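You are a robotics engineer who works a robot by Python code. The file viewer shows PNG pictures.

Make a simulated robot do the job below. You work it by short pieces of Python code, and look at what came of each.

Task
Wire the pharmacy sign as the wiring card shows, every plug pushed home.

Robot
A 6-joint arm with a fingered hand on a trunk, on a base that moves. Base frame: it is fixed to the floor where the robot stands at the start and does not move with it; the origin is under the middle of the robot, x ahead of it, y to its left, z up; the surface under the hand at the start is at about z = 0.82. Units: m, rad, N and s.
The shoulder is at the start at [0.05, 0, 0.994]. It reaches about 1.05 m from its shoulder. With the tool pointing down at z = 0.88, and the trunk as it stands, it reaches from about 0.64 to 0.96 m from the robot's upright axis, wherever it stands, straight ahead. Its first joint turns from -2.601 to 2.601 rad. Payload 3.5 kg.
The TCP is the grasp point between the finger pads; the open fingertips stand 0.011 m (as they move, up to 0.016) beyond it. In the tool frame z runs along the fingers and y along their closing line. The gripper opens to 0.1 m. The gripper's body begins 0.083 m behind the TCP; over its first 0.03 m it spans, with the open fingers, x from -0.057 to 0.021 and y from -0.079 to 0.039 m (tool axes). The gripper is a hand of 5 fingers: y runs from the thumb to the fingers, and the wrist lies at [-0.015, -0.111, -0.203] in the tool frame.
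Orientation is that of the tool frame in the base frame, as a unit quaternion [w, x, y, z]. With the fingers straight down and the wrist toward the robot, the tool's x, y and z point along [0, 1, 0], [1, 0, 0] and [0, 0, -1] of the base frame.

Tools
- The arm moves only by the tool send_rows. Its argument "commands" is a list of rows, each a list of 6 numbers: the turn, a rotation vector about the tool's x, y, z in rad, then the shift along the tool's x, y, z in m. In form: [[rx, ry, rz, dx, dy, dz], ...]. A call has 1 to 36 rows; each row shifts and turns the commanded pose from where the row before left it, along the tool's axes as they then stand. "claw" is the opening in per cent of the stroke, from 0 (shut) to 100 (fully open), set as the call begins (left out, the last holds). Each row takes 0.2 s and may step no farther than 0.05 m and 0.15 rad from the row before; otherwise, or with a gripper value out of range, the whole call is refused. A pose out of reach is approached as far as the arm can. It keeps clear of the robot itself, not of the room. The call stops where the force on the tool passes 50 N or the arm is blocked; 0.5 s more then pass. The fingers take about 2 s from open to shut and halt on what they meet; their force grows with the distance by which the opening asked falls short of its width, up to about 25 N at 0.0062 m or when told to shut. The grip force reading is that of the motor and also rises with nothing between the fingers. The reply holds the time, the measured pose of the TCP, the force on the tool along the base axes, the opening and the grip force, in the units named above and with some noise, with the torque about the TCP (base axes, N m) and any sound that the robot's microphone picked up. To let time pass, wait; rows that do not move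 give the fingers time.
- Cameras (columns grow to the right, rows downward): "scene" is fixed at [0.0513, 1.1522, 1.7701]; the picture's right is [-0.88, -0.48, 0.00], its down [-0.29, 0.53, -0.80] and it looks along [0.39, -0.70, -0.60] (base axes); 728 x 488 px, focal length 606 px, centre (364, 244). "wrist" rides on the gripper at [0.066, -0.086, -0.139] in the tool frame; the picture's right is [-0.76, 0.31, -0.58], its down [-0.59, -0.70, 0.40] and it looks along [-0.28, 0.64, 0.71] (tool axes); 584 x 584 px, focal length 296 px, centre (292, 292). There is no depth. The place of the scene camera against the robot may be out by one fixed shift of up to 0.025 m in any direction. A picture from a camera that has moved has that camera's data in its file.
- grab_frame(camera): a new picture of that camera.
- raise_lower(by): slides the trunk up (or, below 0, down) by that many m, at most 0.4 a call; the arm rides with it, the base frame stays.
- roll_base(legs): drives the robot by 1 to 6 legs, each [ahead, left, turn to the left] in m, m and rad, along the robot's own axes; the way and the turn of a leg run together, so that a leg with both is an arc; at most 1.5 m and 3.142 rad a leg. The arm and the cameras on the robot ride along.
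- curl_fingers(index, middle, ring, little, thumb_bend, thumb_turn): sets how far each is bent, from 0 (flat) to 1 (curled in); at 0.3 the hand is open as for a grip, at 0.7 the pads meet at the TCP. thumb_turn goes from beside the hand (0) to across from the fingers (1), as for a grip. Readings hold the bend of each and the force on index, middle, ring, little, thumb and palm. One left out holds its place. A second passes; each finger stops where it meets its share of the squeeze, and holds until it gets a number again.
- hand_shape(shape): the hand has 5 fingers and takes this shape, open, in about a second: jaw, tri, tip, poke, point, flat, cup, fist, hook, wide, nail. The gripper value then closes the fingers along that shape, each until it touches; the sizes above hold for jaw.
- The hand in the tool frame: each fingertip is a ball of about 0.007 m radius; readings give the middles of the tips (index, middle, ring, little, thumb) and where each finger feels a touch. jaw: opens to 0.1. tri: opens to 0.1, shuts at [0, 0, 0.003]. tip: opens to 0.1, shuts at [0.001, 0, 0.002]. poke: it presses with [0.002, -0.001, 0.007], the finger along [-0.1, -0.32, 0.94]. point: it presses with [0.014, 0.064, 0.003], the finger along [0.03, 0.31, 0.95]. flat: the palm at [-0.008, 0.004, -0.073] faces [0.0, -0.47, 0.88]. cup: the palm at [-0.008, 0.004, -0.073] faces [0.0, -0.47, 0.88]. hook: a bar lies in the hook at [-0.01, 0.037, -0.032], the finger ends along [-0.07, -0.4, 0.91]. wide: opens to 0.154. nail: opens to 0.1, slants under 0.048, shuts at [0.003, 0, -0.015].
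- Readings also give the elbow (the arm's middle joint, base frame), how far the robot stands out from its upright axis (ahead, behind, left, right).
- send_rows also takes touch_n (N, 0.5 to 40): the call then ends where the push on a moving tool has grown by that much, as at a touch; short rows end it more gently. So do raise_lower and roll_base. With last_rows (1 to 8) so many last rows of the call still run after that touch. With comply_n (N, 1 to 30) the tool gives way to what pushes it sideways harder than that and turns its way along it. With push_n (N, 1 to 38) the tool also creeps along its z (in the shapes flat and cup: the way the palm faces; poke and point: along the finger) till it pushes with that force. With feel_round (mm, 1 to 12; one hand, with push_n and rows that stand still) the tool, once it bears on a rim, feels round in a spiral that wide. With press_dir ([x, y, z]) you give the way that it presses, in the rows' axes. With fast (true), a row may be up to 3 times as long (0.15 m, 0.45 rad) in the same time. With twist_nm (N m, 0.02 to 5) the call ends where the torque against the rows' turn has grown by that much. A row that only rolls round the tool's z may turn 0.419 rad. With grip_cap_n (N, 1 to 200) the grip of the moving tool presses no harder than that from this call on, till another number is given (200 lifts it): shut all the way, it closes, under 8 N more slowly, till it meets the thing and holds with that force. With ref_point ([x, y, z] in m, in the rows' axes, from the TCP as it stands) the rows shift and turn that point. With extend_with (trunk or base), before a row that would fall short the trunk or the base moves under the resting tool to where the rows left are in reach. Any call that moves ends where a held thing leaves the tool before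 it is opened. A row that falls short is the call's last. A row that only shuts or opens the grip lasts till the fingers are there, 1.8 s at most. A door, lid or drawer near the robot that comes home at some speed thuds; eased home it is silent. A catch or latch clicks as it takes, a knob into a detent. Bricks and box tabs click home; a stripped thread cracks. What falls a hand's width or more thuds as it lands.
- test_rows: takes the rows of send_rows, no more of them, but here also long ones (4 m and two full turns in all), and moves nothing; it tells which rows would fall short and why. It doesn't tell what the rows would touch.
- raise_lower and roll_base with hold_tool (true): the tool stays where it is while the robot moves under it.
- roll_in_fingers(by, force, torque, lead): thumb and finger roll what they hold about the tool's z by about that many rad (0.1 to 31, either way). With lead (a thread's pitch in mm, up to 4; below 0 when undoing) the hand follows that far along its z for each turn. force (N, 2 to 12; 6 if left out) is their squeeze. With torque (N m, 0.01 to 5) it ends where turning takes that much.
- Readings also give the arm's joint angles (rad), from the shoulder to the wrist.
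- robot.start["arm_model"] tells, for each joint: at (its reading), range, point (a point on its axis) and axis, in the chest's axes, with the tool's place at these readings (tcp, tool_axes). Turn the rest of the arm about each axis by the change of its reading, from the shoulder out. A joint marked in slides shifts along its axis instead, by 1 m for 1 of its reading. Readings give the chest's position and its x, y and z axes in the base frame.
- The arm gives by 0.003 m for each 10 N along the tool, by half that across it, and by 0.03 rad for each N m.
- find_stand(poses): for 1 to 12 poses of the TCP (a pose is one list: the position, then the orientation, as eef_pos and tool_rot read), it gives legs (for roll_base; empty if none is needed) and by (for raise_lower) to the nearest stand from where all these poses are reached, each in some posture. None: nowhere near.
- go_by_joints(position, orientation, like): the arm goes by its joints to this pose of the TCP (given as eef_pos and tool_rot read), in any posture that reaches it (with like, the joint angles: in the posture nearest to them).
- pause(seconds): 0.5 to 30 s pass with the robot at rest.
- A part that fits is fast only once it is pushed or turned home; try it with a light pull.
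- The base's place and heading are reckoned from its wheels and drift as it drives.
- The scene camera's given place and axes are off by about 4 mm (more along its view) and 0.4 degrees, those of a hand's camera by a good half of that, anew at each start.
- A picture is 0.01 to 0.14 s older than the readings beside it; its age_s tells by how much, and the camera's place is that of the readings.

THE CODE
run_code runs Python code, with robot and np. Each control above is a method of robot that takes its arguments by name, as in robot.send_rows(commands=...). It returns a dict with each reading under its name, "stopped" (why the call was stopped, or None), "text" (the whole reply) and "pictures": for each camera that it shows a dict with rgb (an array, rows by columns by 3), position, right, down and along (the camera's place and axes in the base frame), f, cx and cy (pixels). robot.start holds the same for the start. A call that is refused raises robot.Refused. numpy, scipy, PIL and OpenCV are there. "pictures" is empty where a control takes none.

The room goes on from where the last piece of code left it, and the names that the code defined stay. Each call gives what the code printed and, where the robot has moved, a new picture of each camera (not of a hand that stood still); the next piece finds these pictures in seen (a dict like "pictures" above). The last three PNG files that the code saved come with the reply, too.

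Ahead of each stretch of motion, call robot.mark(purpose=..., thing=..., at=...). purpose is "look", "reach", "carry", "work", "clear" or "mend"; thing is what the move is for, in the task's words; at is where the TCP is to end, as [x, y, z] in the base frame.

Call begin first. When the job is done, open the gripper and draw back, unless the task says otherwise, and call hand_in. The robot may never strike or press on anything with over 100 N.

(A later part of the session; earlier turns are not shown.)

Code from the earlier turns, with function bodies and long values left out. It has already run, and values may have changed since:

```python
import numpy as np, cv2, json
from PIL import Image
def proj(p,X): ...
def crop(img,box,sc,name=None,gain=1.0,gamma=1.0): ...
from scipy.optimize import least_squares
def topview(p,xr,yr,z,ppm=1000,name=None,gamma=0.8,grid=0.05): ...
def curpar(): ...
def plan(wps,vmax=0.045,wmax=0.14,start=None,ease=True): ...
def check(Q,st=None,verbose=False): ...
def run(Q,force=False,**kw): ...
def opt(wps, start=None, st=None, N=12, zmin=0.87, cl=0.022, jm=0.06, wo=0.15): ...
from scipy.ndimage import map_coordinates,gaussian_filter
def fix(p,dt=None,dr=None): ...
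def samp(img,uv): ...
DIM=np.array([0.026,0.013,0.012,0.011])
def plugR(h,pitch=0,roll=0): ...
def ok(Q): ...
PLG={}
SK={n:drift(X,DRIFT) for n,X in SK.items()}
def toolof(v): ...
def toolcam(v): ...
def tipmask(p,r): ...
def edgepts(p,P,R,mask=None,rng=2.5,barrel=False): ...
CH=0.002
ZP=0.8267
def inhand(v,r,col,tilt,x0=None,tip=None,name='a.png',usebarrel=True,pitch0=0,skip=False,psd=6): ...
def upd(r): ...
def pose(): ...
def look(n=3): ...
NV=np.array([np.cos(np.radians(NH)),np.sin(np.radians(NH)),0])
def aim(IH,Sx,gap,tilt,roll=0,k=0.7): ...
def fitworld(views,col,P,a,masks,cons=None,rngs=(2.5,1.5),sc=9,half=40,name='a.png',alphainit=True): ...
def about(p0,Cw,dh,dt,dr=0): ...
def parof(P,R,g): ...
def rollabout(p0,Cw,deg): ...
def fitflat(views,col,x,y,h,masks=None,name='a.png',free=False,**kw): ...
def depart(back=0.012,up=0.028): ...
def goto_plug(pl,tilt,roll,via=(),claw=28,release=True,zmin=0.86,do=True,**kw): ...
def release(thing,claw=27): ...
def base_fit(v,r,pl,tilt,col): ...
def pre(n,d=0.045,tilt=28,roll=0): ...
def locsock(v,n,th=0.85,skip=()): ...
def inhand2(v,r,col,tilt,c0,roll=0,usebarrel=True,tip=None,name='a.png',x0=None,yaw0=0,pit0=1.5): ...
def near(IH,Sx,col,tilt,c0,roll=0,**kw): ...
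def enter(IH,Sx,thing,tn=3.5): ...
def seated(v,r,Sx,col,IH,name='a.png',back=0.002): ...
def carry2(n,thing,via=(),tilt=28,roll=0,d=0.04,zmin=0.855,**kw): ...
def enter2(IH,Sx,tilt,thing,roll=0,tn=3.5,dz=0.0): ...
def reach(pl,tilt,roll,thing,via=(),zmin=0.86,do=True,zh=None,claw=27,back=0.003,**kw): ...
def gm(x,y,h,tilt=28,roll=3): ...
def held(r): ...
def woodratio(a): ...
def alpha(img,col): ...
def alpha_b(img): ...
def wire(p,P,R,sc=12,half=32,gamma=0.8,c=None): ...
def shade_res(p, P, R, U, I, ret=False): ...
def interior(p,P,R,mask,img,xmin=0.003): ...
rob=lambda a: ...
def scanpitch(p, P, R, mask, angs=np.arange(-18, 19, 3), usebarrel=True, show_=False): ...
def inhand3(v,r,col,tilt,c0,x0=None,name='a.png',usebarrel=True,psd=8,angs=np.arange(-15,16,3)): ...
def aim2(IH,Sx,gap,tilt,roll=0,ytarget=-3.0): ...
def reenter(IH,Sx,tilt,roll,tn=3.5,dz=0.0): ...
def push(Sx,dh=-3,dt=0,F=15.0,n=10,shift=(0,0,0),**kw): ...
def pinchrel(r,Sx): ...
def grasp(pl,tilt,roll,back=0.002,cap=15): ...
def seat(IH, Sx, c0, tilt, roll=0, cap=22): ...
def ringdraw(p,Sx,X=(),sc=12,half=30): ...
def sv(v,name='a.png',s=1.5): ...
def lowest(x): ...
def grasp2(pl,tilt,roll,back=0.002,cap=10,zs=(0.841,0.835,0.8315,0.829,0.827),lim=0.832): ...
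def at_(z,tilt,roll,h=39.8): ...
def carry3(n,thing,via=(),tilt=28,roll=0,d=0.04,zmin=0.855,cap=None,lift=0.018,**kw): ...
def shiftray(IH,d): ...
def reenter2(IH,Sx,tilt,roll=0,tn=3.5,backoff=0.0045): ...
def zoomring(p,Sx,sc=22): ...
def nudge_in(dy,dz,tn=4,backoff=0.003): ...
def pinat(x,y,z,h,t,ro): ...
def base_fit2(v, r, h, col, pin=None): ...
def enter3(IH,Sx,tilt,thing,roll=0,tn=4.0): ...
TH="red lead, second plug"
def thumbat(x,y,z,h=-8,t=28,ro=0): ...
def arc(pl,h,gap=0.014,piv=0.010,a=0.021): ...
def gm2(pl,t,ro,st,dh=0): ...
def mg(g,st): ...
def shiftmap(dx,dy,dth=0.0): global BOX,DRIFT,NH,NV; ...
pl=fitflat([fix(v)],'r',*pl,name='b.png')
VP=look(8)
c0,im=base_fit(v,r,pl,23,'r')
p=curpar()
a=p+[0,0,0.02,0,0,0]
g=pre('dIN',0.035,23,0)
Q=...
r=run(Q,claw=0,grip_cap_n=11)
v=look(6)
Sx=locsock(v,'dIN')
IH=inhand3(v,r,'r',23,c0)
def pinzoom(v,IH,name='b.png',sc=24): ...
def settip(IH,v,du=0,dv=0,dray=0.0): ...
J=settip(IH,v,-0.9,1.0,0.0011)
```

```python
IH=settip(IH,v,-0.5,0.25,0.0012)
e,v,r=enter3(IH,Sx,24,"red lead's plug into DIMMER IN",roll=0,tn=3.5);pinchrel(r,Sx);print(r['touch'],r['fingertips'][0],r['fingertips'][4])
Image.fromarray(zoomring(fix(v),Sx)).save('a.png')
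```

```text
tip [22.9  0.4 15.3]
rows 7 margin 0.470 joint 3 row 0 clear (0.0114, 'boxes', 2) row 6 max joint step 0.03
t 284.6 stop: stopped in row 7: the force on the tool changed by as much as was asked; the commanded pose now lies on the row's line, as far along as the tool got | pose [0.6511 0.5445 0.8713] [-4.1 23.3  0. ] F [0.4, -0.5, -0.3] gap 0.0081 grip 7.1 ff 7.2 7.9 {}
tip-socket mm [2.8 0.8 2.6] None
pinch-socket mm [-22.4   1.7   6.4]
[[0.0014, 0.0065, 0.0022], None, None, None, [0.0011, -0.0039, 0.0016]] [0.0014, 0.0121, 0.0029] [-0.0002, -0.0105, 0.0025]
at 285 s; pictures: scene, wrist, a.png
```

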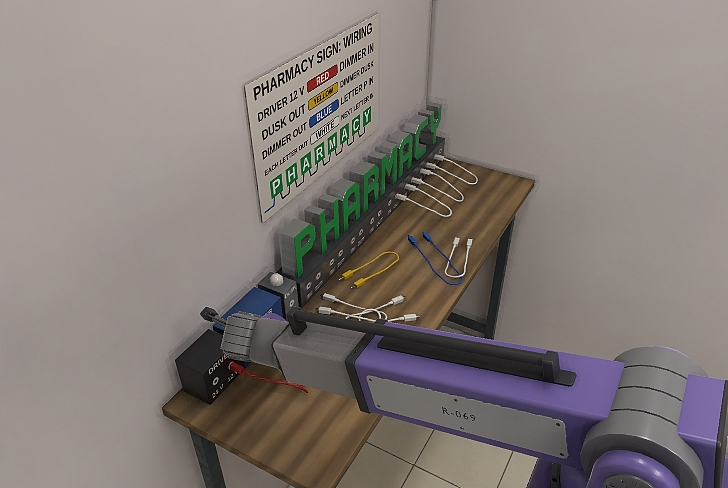

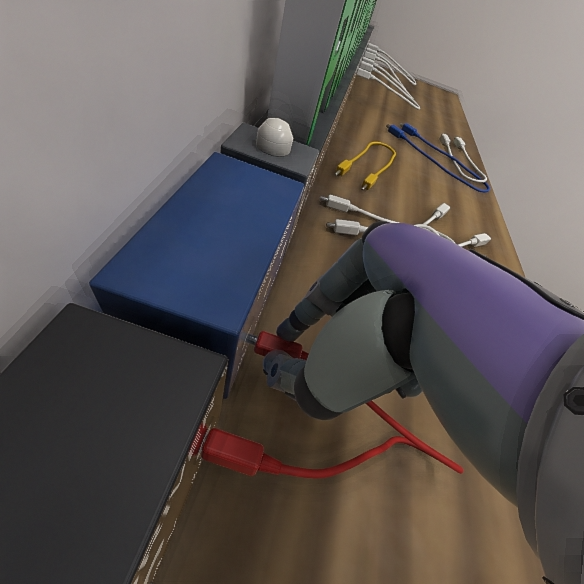

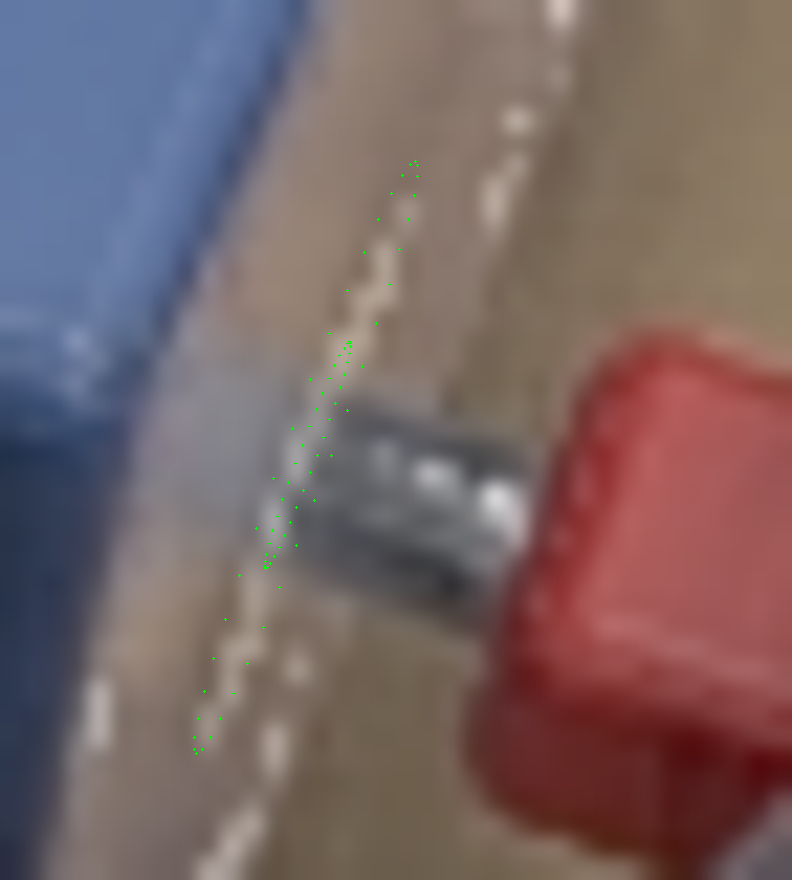

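```python
r,v=push(Sx,dh=-1.0,shift=(0,0,-0.001),F=16,grip_cap_n=22,claw=0);print(r.get('heard'));pinchrel(r,Sx);print(r['touch'],r['fingertips'][0],r['fingertips'][4])
crop(v['rgb'],(205,275,335,395),7,name='a.png',gamma=0.8)
```

```text
rows 10 margin 0.618 joint 3 row 0 clear (0.0174, 'boxes', 2) row 0 max joint step 0.01
t 286.7 stop: None | pose [0.6577 0.5438 0.8718] [-5.5 23.  -0.1] F [-15.4, 0.0, 2.4] gap 0.0083 grip 21.9 ff 21.1 22.0 {'mean force': [-11.95, -0.3, 2.33]}
None
pinch-socket mm [-20.8  -0.6   6.7]
[[-0.0008, 0.0093, 0.0032], None, None, None, [-0.0022, -0.0018, 0.0009]] [0.0002, 0.0131, 0.0032] [-0.0026, -0.0069, 0.0012]
at 287 s; pictures: scene, wrist, a.png
```

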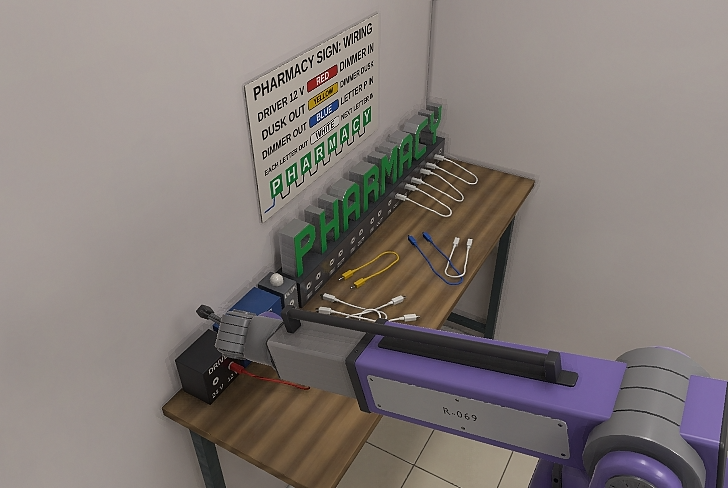

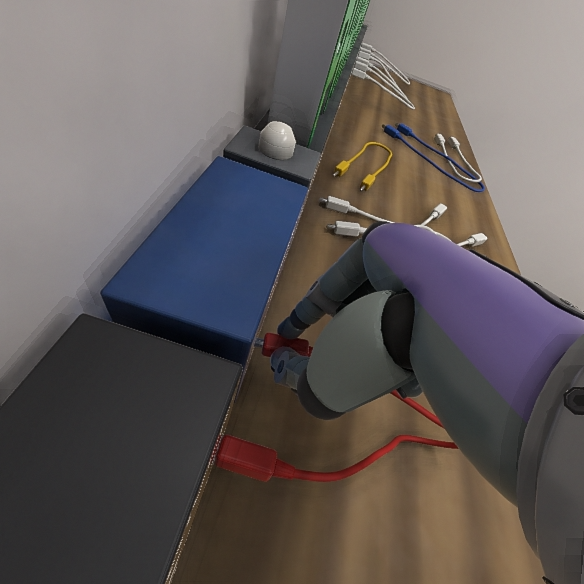

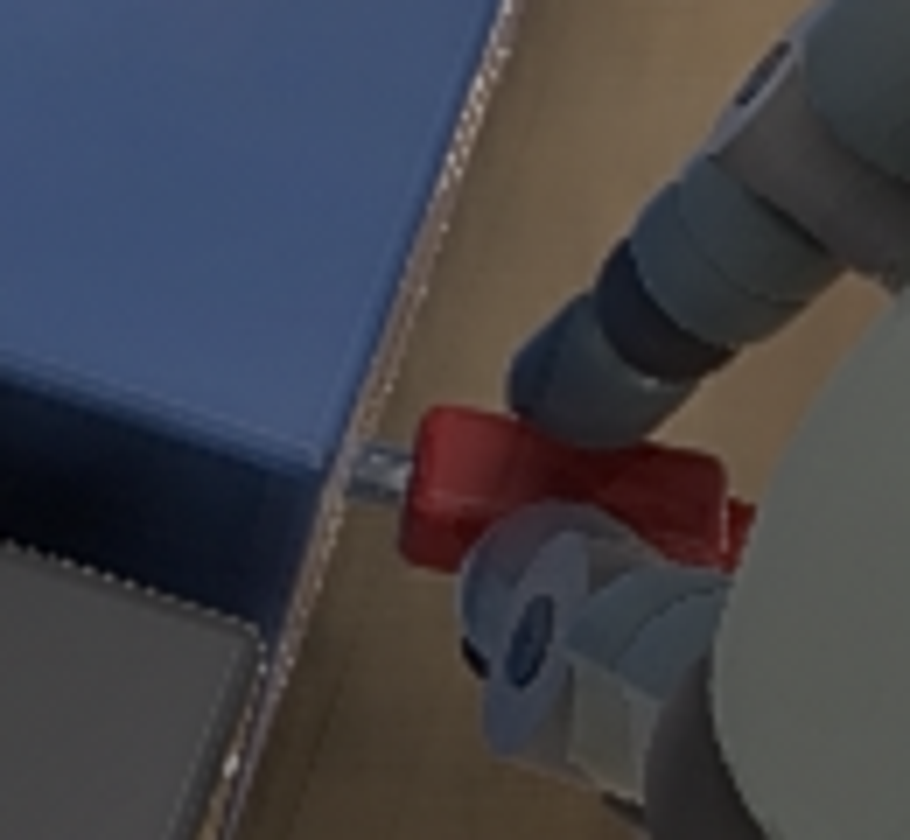

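```python
r,v=push(Sx,dh=-1.0,shift=(0,0.001,-0.0038),F=16,n=8);print(r.get('heard'));pinchrel(r,Sx);print(r['touch'],r['fingertips'][0],r['fingertips'][4])
crop(v['rgb'],(205,275,335,395),7,name='a.png',gamma=0.8)
```

```text
rows 8 margin 0.642 joint 1 row 2 clear (0.0136, 'boxes', 2) row 0 max joint step 0.01
t 288.7 stop: None | pose [0.6618 0.5452 0.8692] [-6.3 23.1  0. ] F [-12.8, 1.6, 5.3] gap 0.0091 grip 21.7 ff 21.7 24.1 {'mean force': [-11.22, 1.97, 4.2], 'heard': 'snap'}
snap
pinch-socket mm [-14.3   0.3   3. ]
[[0.0002, 0.0098, 0.0034], None, None, None, [0.0002, -0.0013, 0.0009]] [0.0002, 0.0131, 0.0032] [0.0003, -0.0063, 0.0001]
at 289 s; pictures: scene, wrist, a.png
```

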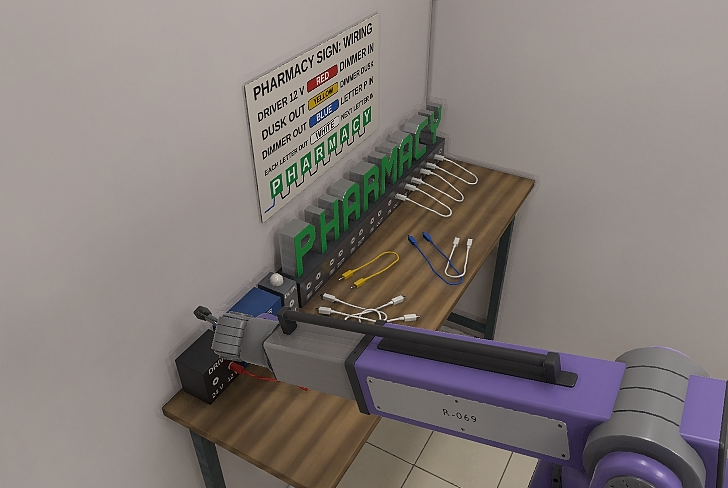

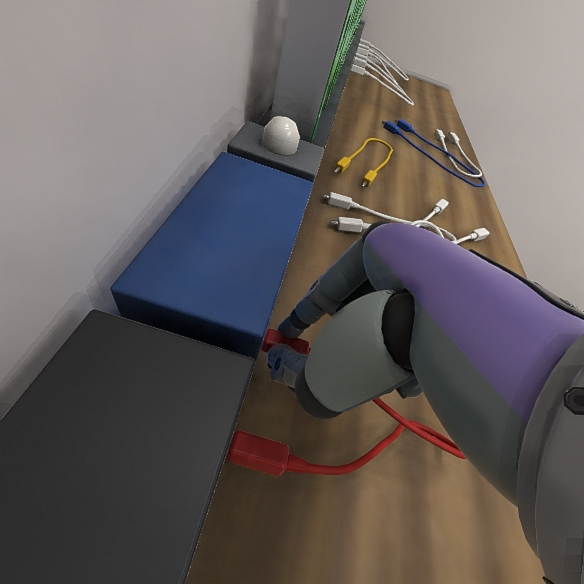

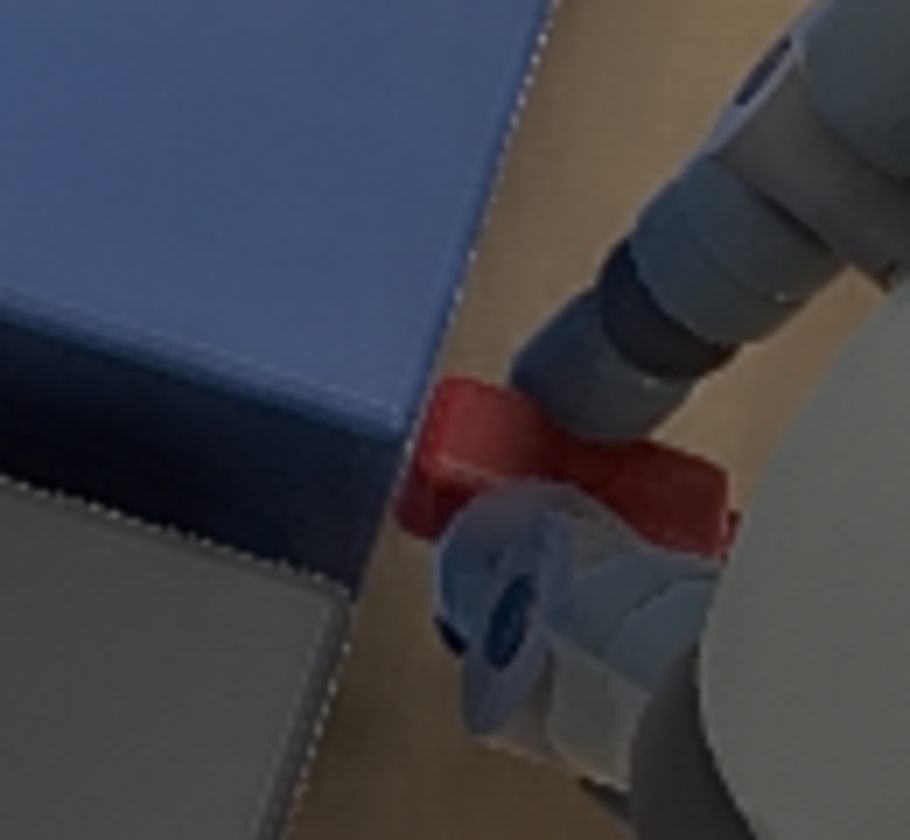

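```python
r=release("red lead")
topview(fix(VP),(0.41,0.68),(0.19,0.46),ZP-0.003,3600,'b.png')
crop(VP['rgb'],(100,110,240,220),8,name='c.png',gamma=0.8)
v=look(4);sv(v)
for k,col in (('WC1','w'),('WC2','w'),('Y1','y'),('Y2','y')): print(k,PLG[k]);
```

```text
t 292.1 stop: None | pose [0.6543 0.5454 0.8904] [-6.3 23.1 -0.1] F [0.0, -0.5, -1.3] gap 0.0249 grip 0.1 ff 0.0 0.0 {}
WC1 [ 0.6219  0.3489 12.    ]
WC2 [0.6368 0.3076 2.    ]
Y1 [ 0.6012  0.2288 72.3459]
Y2 [ 0.6411  0.2159 72.3481]
at 292 s; pictures: scene, wrist, b.png, c.png, a.png
```

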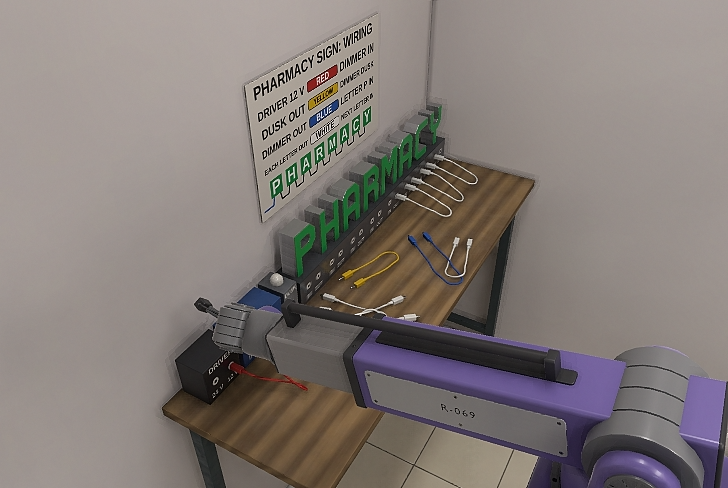

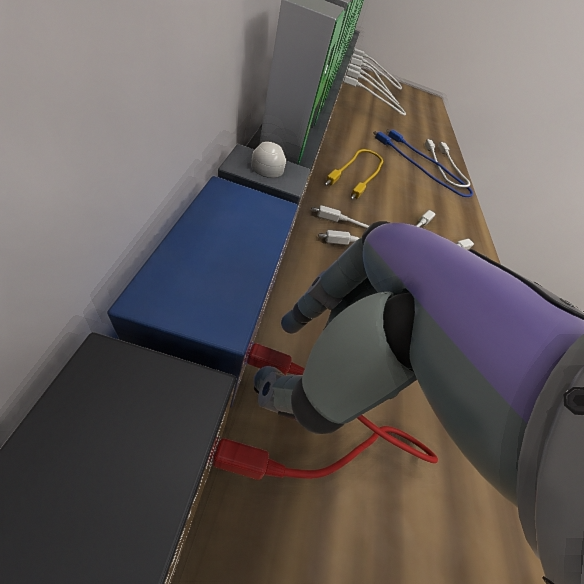

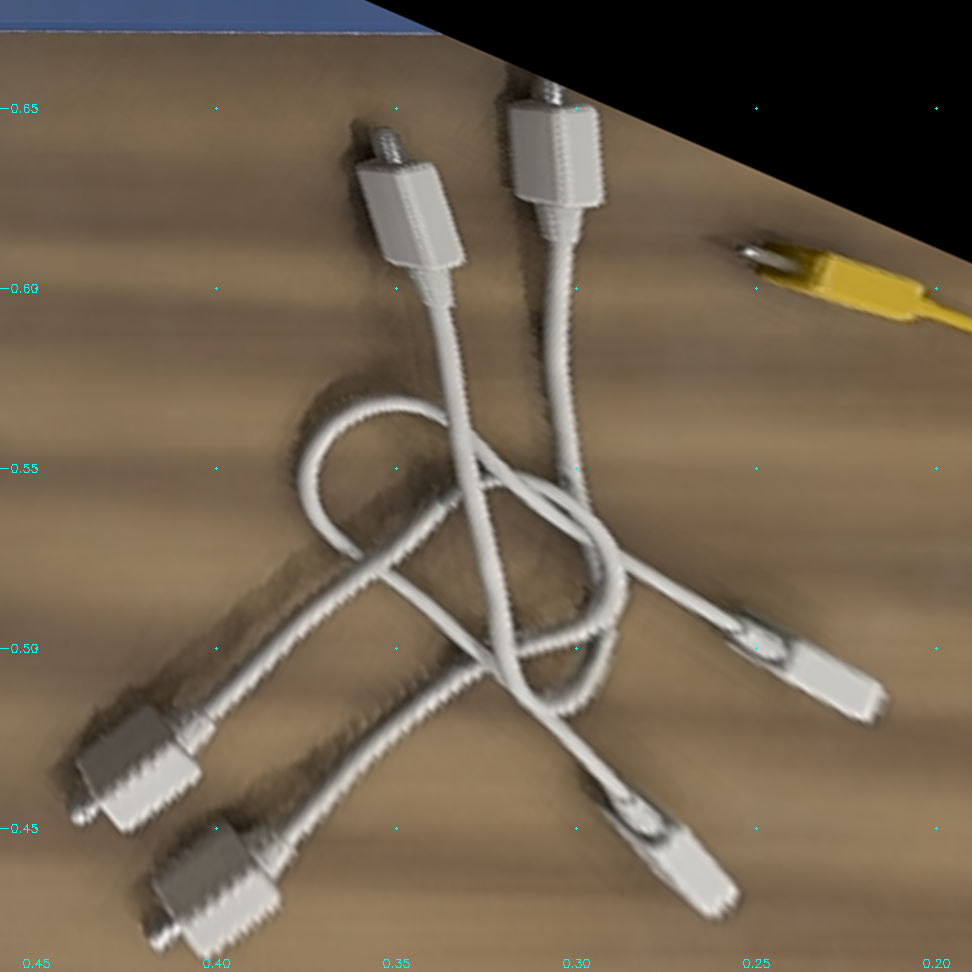

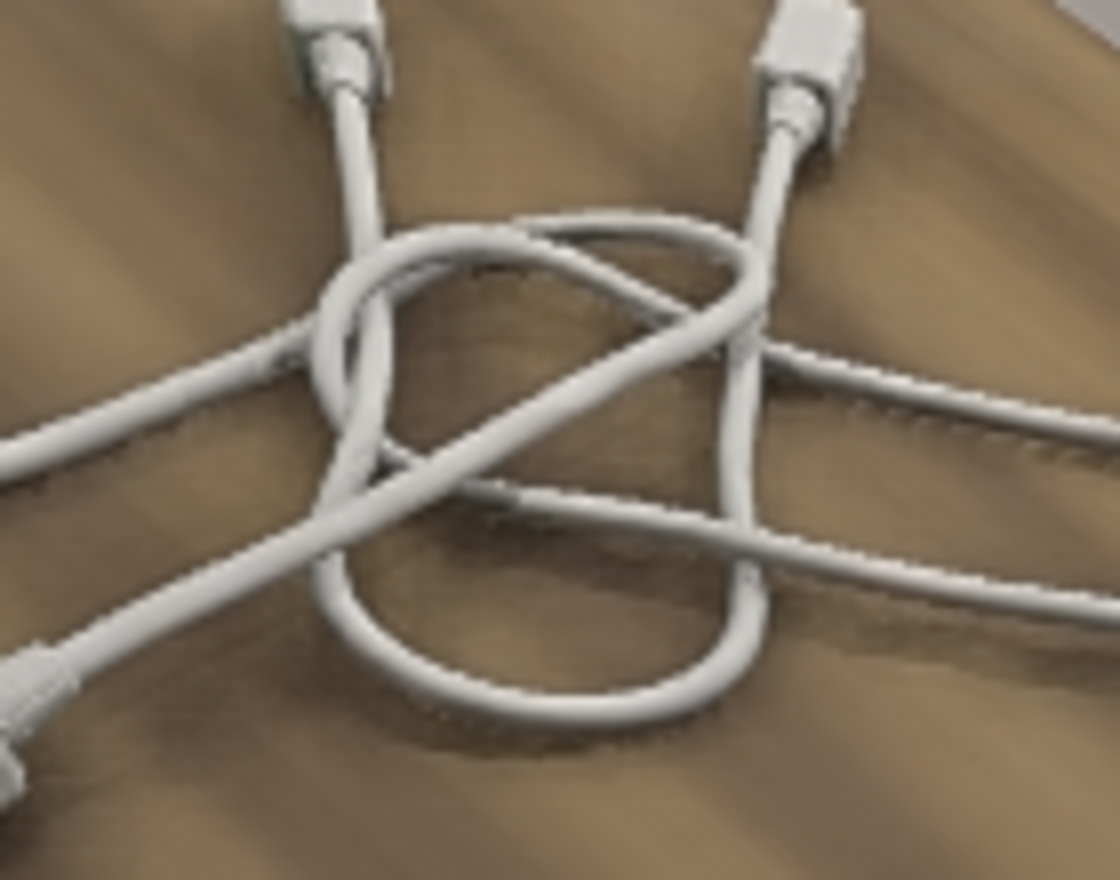

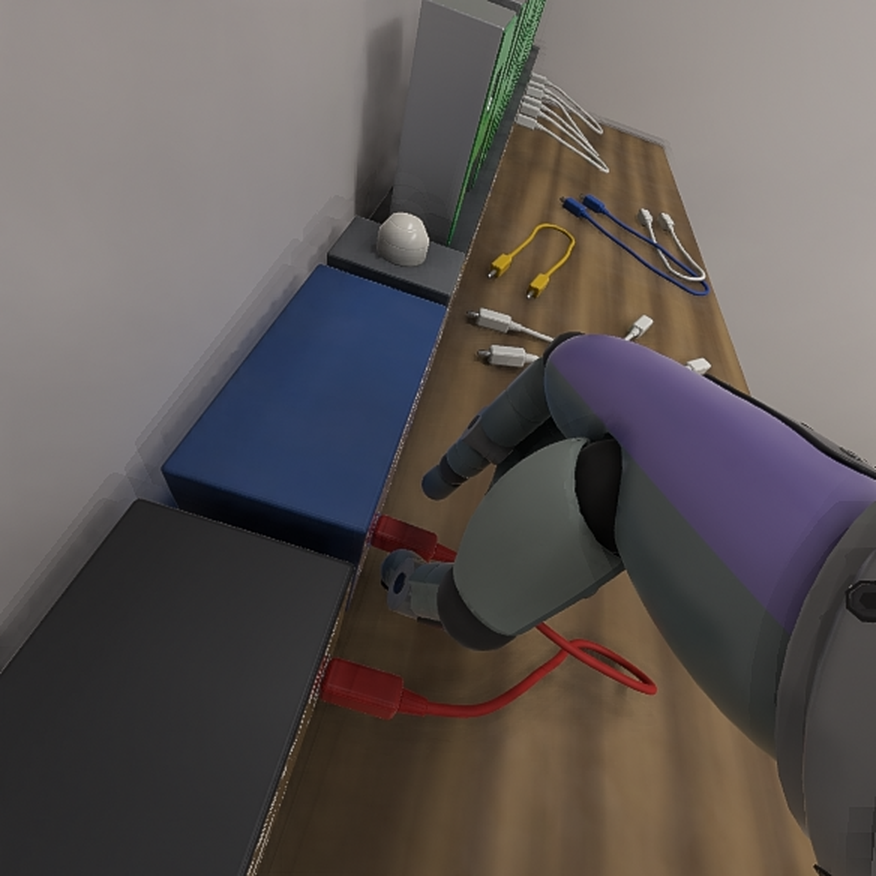

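```python
TH="yellow lead, first plug"
pl=np.array([0.6014,0.2305,73.5]);print(gm(*pl,28,2))
r=reach(pl,28,2,TH,via=[[0.615,0.46,0.905,8,26,1]],claw=28,back=0.002)
v=look(4);VY=v;pl=fitflat([fix(v)],'y',*pl,name='b.png');sv(v)
```

```text
0.38  0.41/3 c0.017
rows 13 margin 0.227 joint 3 row 2 clear (0.0305, 'boxes', 2) row 0 max joint step 0.41
rows 13 margin 0.227 joint 3 row 2 clear (0.0305, 'boxes', 2) row 0 max joint step 0.41
t 295.6 stop: None | pose [0.5953 0.2293 0.8531] [73.4 28.3  1.9] F [-0.6, 0.7, -0.9] gap 0.0249 grip 0.0 ff 0.0 0.0 {}
flat [0.6011 0.2296 0.8267] [71.6 -0.  -0. ]
at 296 s; pictures: scene, wrist, b.png, a.png
```

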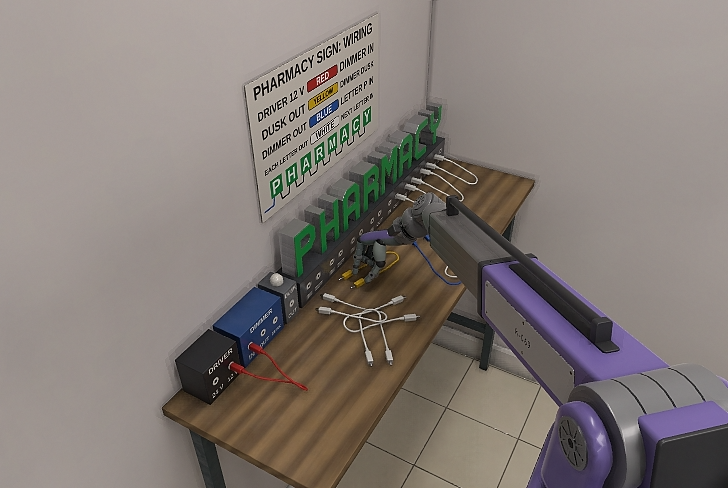

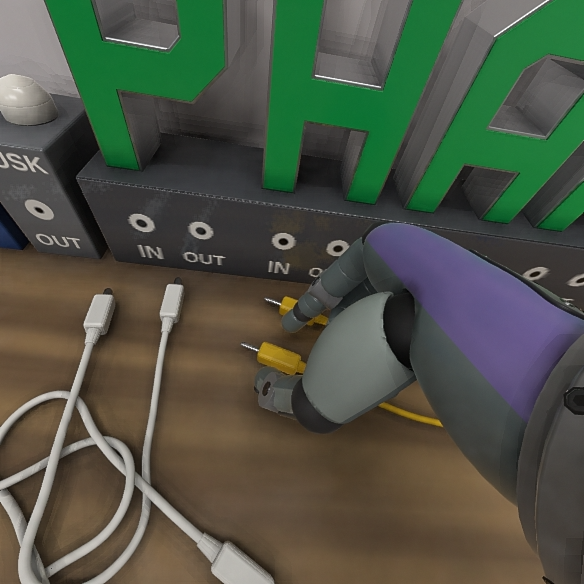

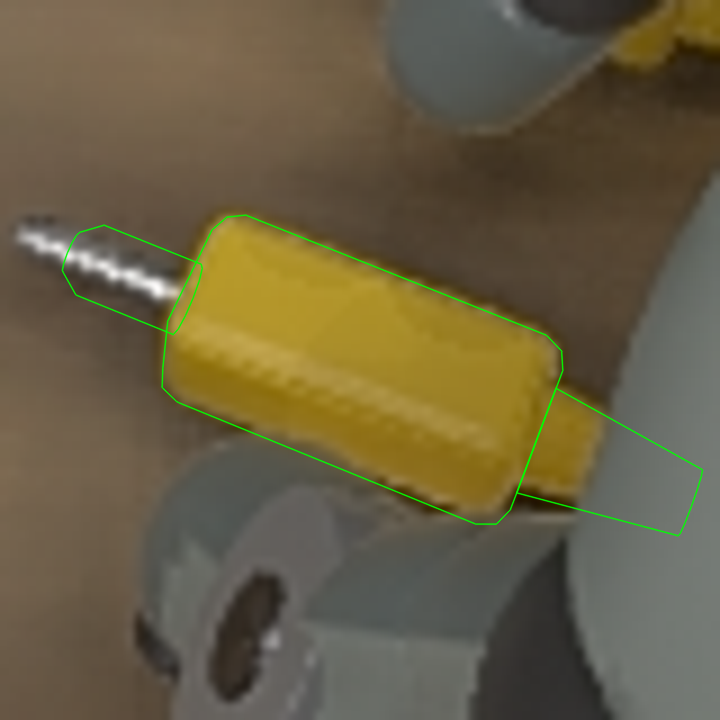

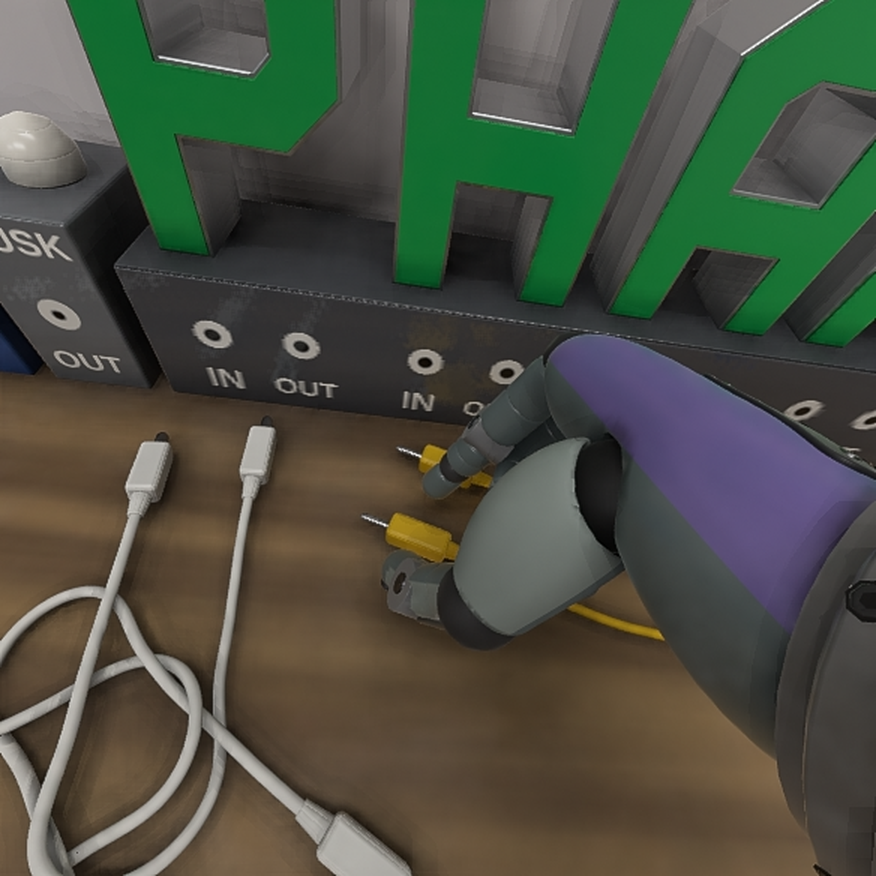

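```python
print(DIM);v=look(10);VY=v;p=fix(v)
R=plugR(pl[2]);C=np.r_[pl[:2],ZP]
def rect(p,O,ex,ey,a,b,ppm=40000):
    A,B=np.meshgrid(np.arange(a[0],a[1],1/ppm),np.arange(b[1],b[0],-1/ppm));uv=proj(p,O+A[...,None]*ex+B[...,None]*ey)
    im=cv2.remap(p['rgb'].astype(np.float32),(uv[...,0]-.5).astype(np.float32),(uv[...,1]-.5).astype(np.float32),cv2.INTER_CUBIC)
    im=(np.clip(im/255,0,1)**0.7*255).astype(np.uint8).copy()
    for x in np.arange(np.ceil(a[0]*1000),a[1]*1000):
        for y in np.arange(np.ceil(b[0]*1000),b[1]*1000):
            if x%2==0 and y%2==0: cv2.circle(im,(int((x/1000-a[0])*ppm),int((b[1]-y/1000)*ppm)),3 if (x%10==0 and y==0) else 1,(0,255,0),-1)
    return im
ray=C-p['position'];s=np.cross(R[:,0],ray);s/=np.linalg.norm(s)
a=rect(p,C,R[:,0],s,(0.008,0.032),(-0.007,0.007))
b=np.hstack([rect(p,SK[k],np.array([0,-1.,0]),np.array([0,0,1.]),(-0.012,0.012),(-0.012,0.012),20000) for k in ('duskOUT','Pin')])
Image.fromarray(np.vstack([a[:,:960],b[:,:960]])).save('a.png')
print(locsock(v,'Pin'))
```

```text
[0.0278 0.012  0.012  0.0094]
socket Pin offset mm [ 0.7  0.2 -0.5] {'Pin': 0.94, 'Pout': 0.94, 'Hin': 0.94, 'Hout': 0.86} rms 0.35
[0.675  0.3323 0.8636]
at 296 s; pictures: a.png
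```

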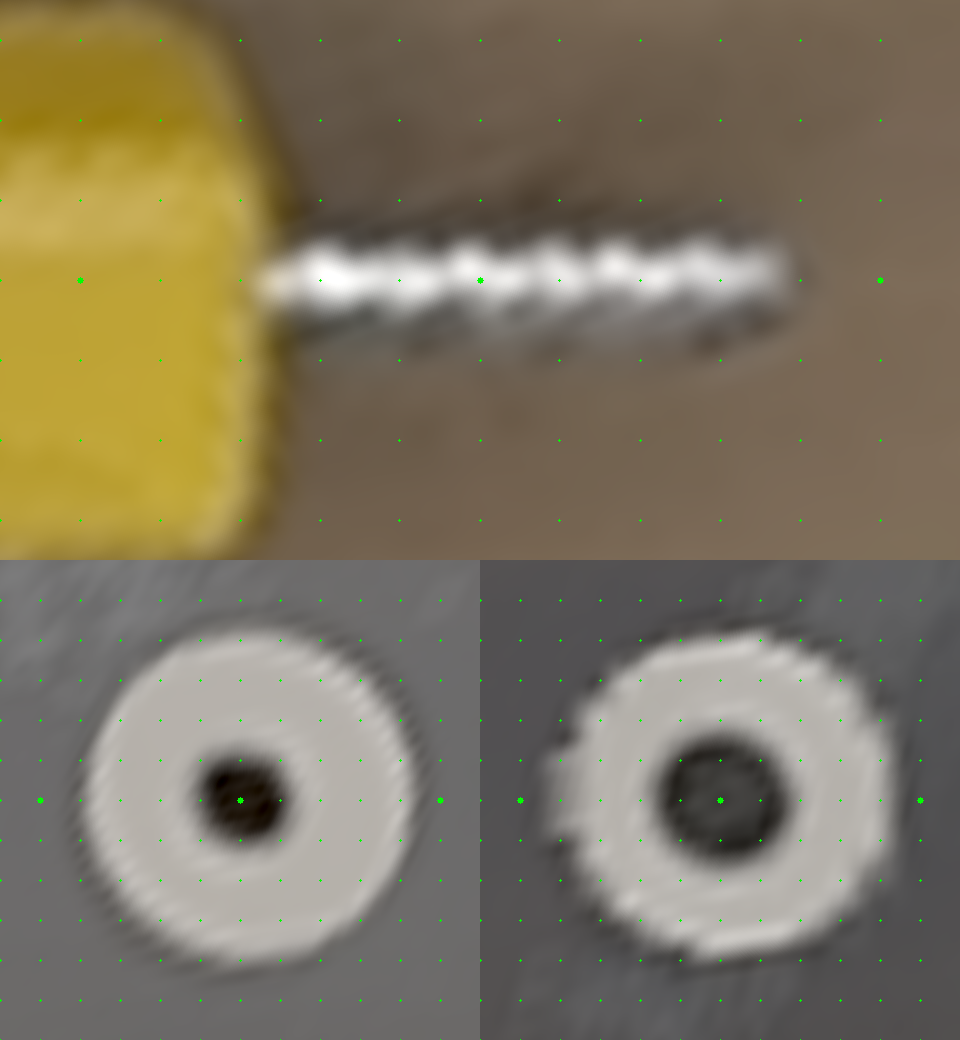

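```python
PR=0.00275
def parts(dim):
    L,W,H,B=dim[:4];c=CH
    body=np.array([[sx*(L/2-a*c),sy*(W/2-b*c),sz*(H/2-d*c)] for sx in(-1,1) for sy in(-1,1) for sz in(-1,1) for a,b,d in((0,1,1),(1,0,1),(1,1,0),(0.29,0.29,1),(1,0.29,0.29),(0.29,1,0.29))])
    th=np.linspace(0,2*np.pi,12,endpoint=False);circ=lambda x,r:np.stack([x+0*th,r*np.cos(th),r*np.sin(th)],1)
    return body,np.vstack([circ(-L/2,0.0040),circ(-L/2-0.012,0.0025)]),np.vstack([circ(L/2,PR),circ(L/2+B-0.55*PR,PR),circ(L/2+B,0.58*PR)])
def kind(k):
    global PR
    DIM[3],PR=(0.0141,0.00175) if k=='y' else (0.0094,0.00275)
kind('y');pl=fitflat([fix(v)],'y',*pl,name=None);print(gm(*pl,32,2))
r,vg=grasp2(pl,32,2,cap=11);v=look(4);c0,im=base_fit(v,r,pl,32,'y');Image.fromarray(im).save('a.png');VB,RB=v,r
```

```text
flat [0.6013 0.2296 0.8267] [72.9 -0.  -0. ]
 0.35  0.38/3 c0.013
rows 5 margin 0.345 joint 3 row 4 clear (0.0097, 'table', 6) row 4 max joint step 0.01
t 297.5 stop: stopped in row 5: the force on the tool changed by as much as was asked; the commanded pose now lies on the row's line, as far along as the tool got | pose [0.5991 0.2272 0.8332] [73.  32.   1.7] F [-0.6, -0.5, 0.9] gap 0.026 grip 0.0 ff 0.0 0.6 {}
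tips [0.8293 0.8307]
t 299.2 stop: None | pose [0.599  0.2272 0.8331] [73.  32.   1.7] F [0.4, 0.0, 0.3] gap 0.0094 grip 5.5 ff 7.1 7.2 {'mean force': [-0.22, 0.19, 1.26]}
[[0.0013, 0.0088, 0.0027], None, None, None, [0.0005, -0.0021, 0.0031]] [0.0012, 0.0138, 0.0021] [0.001, -0.0078, 0.0033]
on table: c(tool) [0.3 3.6 6.7] dyaw -0.7 roll -4.2 pinch in plug [-1.5 -0.2  3.5]
at 299 s; pictures: scene, wrist, a.png
```

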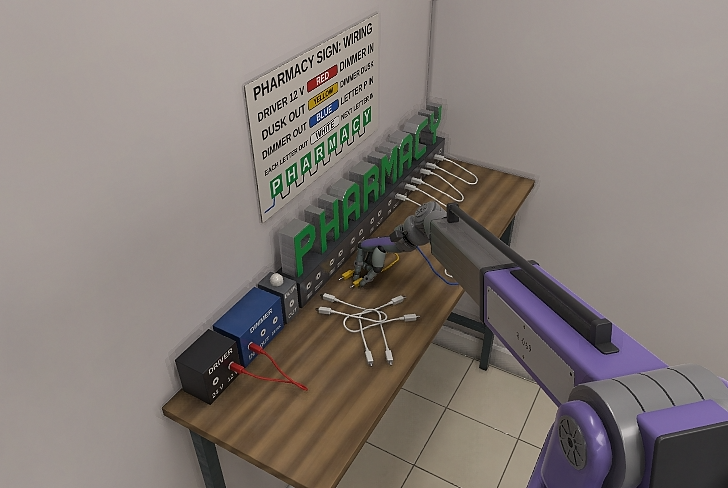

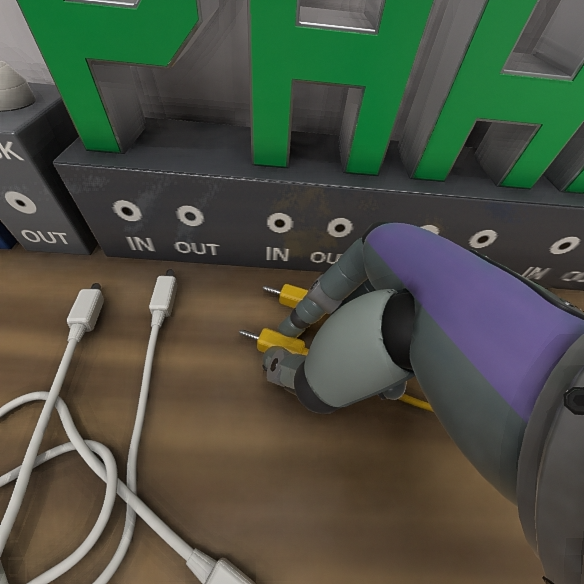

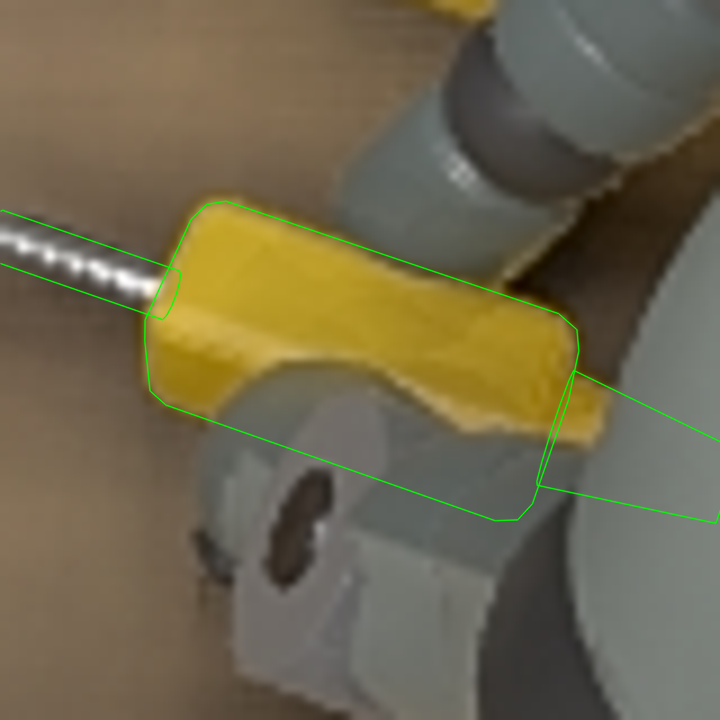

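```python
def ring2(p,X,rin,search=0.005):
    g=np.asarray(p['rgb'],float).min(2);ppm=4000;h=0.0115;n=int((h+search)*ppm);m=int(h*ppm)
    a=np.arange(-n,n+1)/ppm;Y,Z=np.meshgrid(-a,-a);uv=proj(p,X+np.stack([0*Y,Y,Z],-1))
    if uv.min()<0 or uv[...,0].max()>g.shape[1] or uv[...,1].max()>g.shape[0] or (X-p['position'])@p['along']<0.02: return None,0,None
    im=samp(g,uv).astype(np.float32);b=np.arange(-m,m+1)/ppm;rr=np.hypot(*np.meshgrid(b,b))
    T=gaussian_filter(((rr<0.0085)&(rr>rin)).astype(np.float32),3)
    c=cv2.matchTemplate(im,T,cv2.TM_CCOEFF_NORMED);i,j=np.unravel_index(c.argmax(),c.shape)
    if min(i,j)==0 or max(i,j)==c.shape[0]-1: return None,0,None
    di=0.5*(c[i-1,j]-c[i+1,j])/(c[i-1,j]-2*c[i,j]+c[i+1,j]);dj=0.5*(c[i,j-1]-c[i,j+1])/(c[i,j-1]-2*c[i,j]+c[i,j+1])
    Xn=X+np.array([0,-(j+dj-(n-m))/ppm,-(i+di-(n-m))/ppm]);return proj(p,Xn),float(c.max()),Xn
def offs(v,n,th=0.85,sig=(0.002,0.003,0.002),rad=0.2,skip=(),e0=(0,0,0),quiet=False):
    p=fix(v);d={};e0=np.array(e0,float)
    for k,X in SK.items():
        if np.linalg.norm(X-SK[n])<rad and k not in skip:
            uv,c,_=ring2(p,X+e0,0.0023 if k in('duskOUT','dDUSK') else 0.0033)
            if c>th: d[k]=(uv,c)
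    if not d: print('no rings');return np.zeros(3)
    f=lambda e:np.r_[np.concatenate([(proj(p,SK[k]+e)-o[0])/(0.2 if k==n else 0.4) for k,o in d.items()]),e/np.array(sig)]
    o=least_squares(f,e0,x_scale=0.001);sd=np.sqrt(np.diag(np.linalg.inv(o.jac.T@o.jac)))
    if not quiet: print(n,'offset mm',np.round(o.x*1000,1),'sd',np.round(sd*1000,1),{k:round(c[1],2) for k,c in d.items()},'rms %.2f'%np.sqrt(np.mean(o.fun**2)))
    return o.x
def base_fit3(v,r,pl,col,dz):
    p=fix(v);Pt,Rt=toolof(v);f=(np.array(r['fingertips'][0])+r['fingertips'][4])/2;mid=Pt+Rt@f
    cons=lambda x:np.r_[(x[2]-ZP-dz-0.0002)/0.0002,x[4]/1.0,x[5]/8]
    x,ims=fitworld([p],col,[mid[0],mid[1],ZP],[pl[2],0,0],[tipmask(toolcam(v),r)],cons,name=None)
    R=plugR(*x[3:]);tp=Rt.T@(x[:3]+R[:,0]*(DIM[0]/2+DIM[3])-Pt)
    print('on table: c(tool)',np.round(Rt.T@(x[:3]-Pt)*1000,1),'tip',np.round(tp*1000,1),'dyaw %.1f'%(x[3]-pl[2]),'roll %.1f'%x[5],'pinch in plug',np.round((mid-x[:3])@R*1000,1))
    return Rt.T@(x[:3]-Pt),ims[0]
e=offs(v,'Hin');c0,im=base_fit3(v,r,pl,'y',e[2])
r=carry3('duskOUT',TH,via=[[0.585,0.30,0.875,42,32,1]],tilt=32,d=0.038);print(r['touch'],r['fingertips'][0],r['fingertips'][4])
v=look(8);e=offs(v,'duskOUT');Sx=SK['duskOUT']+e;IH=inhand3(v,r,'y',32,c0)
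```

```text
Hin offset mm [0.4 0.5 0.8] sd [0.2 0.1 0.2] {'Pin': 0.94, 'Pout': 0.96, 'Hin': 0.94, 'Hout': 0.94, 'Aout': 0.91} rms 0.36
on table: c(tool) [0.5 3.2 6.1] tip [24.3  3.6 20.8] dyaw -0.8 roll -4.9 pinch in plug [-1.3 -0.2  3.2]
rows 11 margin 0.329 joint 3 row 7 clear (0.0367, 'table', 6) row 0 max joint step 0.45
rows 12 margin 0.329 joint 3 row 8 clear (0.0313, 'table', 6) row 0 max joint step 0.45
t 302.7 stop: None | pose [0.6046 0.3998 0.8658] [-0.4 32.   0.2] F [-0.1, 0.6, 0.1] gap 0.0079 grip 4.8 ff 4.6 4.6 {}
[[0.0014, 0.009, 0.0027], None, None, None, [0.0002, -0.0031, 0.0023]] [0.0012, 0.0138, 0.0021] [0.0003, -0.0084, 0.0031]
duskOUT offset mm [ 1.5 -1.1  0.5] sd [0.2 0.2 0.3] {'dDUSK': 0.96, 'duskOUT': 0.91, 'Pin': 0.95, 'Pout': 0.95, 'Hin': 0.94} rms 0.53
in hand c [0.1 2.6 6.4] ypr [-0.5  1.6 -4.9] contacts [[-0.7, -6.7, 3.3], [-2.0, 5.4, 4.0]] tip [24.3  2.9 20.5]
scan {-15: np.float64(9.3), -12: np.float64(5.4), -9: np.float64(3.2), -6: np.float64(1.7), -3: np.float64(0.6), 0: np.float64(0.0), 3: np.float64(0.7), 6: np.float64(2.4), 9: np.float64(4.9), 12: np.float64(8.1), 15: np.float64(14.1)}
  final c [0.1 2.7 6.3] ypr [-0.8  1.4 -4.5] pitch sd 4.0 tip [24.2  3.1 20.6]
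at 303 s; pictures: scene, wrist, a.png
```

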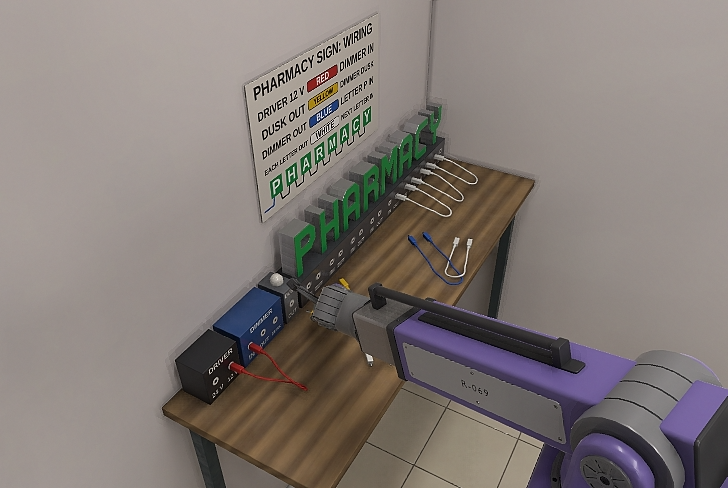

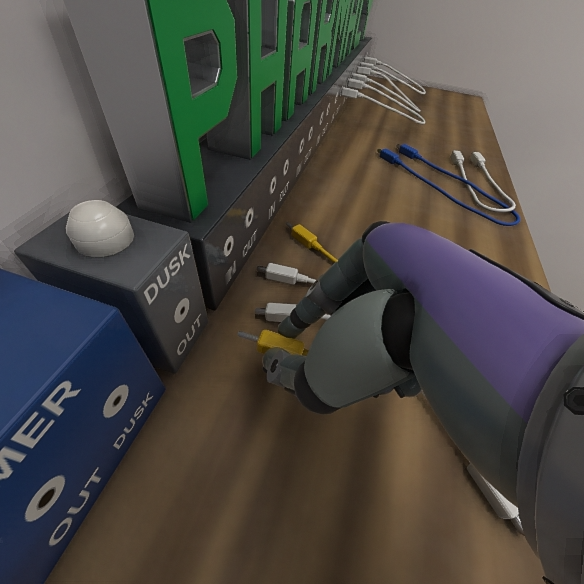

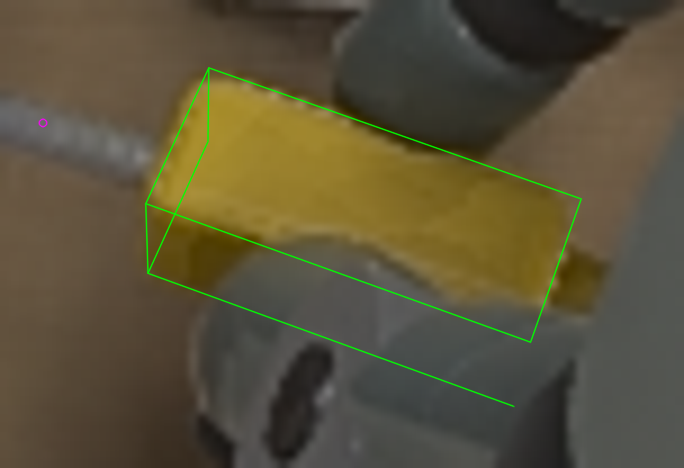

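```python
def pinzoom(v,IH,name='b.png',sc=22,Sx=None):
    p=toolcam(v);u=proj(p,IH['tip']);b=(int(u[0])-(26 if Sx is not None else 8),int(u[1])-22,int(u[0])+28,int(u[1])+18)
    im=np.array(crop(v['rgb'],b,sc,gamma=0.7,gain=1.3)).copy();ax=IH['R'][:,0];ray=IH['tip']-p['position'];s=np.cross(ax,ray);s/=np.linalg.norm(s)
    prof=[(0,0),(0.11*PR,0.4*PR),(0.36*PR,0.73*PR),(0.73*PR,0.95*PR)]+[(a,PR) for a in np.arange(0.003,DIM[3],0.002)]
    for q in [IH['tip']-ax*a+s*w*k for k in (1,-1) for a,w in prof]: cv2.circle(im,tuple(int(k) for k in (proj(p,q)-b[:2])*sc),2,(0,255,0),-1)
    if Sx is not None:
        P=fix(v);th=np.linspace(0,2*np.pi,36)
        for rad in (PR+0.00055,0.0085):
            for t in th: cv2.circle(im,tuple(int(k) for k in (proj(P,Sx+rad*np.array([0.0087*np.cos(t),np.cos(t),np.sin(t)]))-b[:2])*sc),1,(255,0,255),-1)
    if name: Image.fromarray(im).save(name)
    return im
def near(IH,Sx,n,tilt,thing,roll=0,gap=0.005,th=0.75):
    g=aim2(IH,Sx,gap,tilt,roll);a=g-np.r_[NV*0.008,0,0,0]
    Q=np.vstack([plan([a],wmax=0.10,vmax=0.014,ease=False),g-np.r_[NV*0.002,0,0,0],g])
    robot.mark(purpose="work",thing=thing,at=[float(k) for k in g[:3]+NV*(gap+DIM[3])])
    r=run(Q,force=True);v=look(8);e=offs(v,n,th=th,e0=Sx-SK[n],rad=0.13);S2=SK[n]+e;Pt,Rt=pose();print('tip-socket mm',np.round((Pt+Rt@IH['tip']-S2)*1000,1))
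    pinzoom(v,IH,Sx=S2);return S2,v,r
IH=settip(IH,v,0,0,0.0004)
S2,v,r=near(IH,Sx,'duskOUT',32,"yellow lead's plug into DUSK OUT")
```

```text
tip [24.2  3.3 20.9]
rows 4 margin 0.445 joint 3 row 0 clear (0.0312, 'base', 2) row 3 max joint step 0.04
t 303.8 stop: None | pose [0.6399 0.4039 0.8703] [-2.7 30.6  0.1] F [0.2, -0.4, -1.0] gap 0.0078 grip 5.2 ff 4.6 4.6 {}
duskOUT offset mm [ 0.3  0.  -0. ] sd [0.2 0.4 0.6] {'duskOUT': 0.92, 'Pin': 0.93, 'Pout': 0.88} rms 0.22
tip-socket mm [-4.1 -0.3 -0. ]
at 304 s; pictures: scene, wrist, b.png
```

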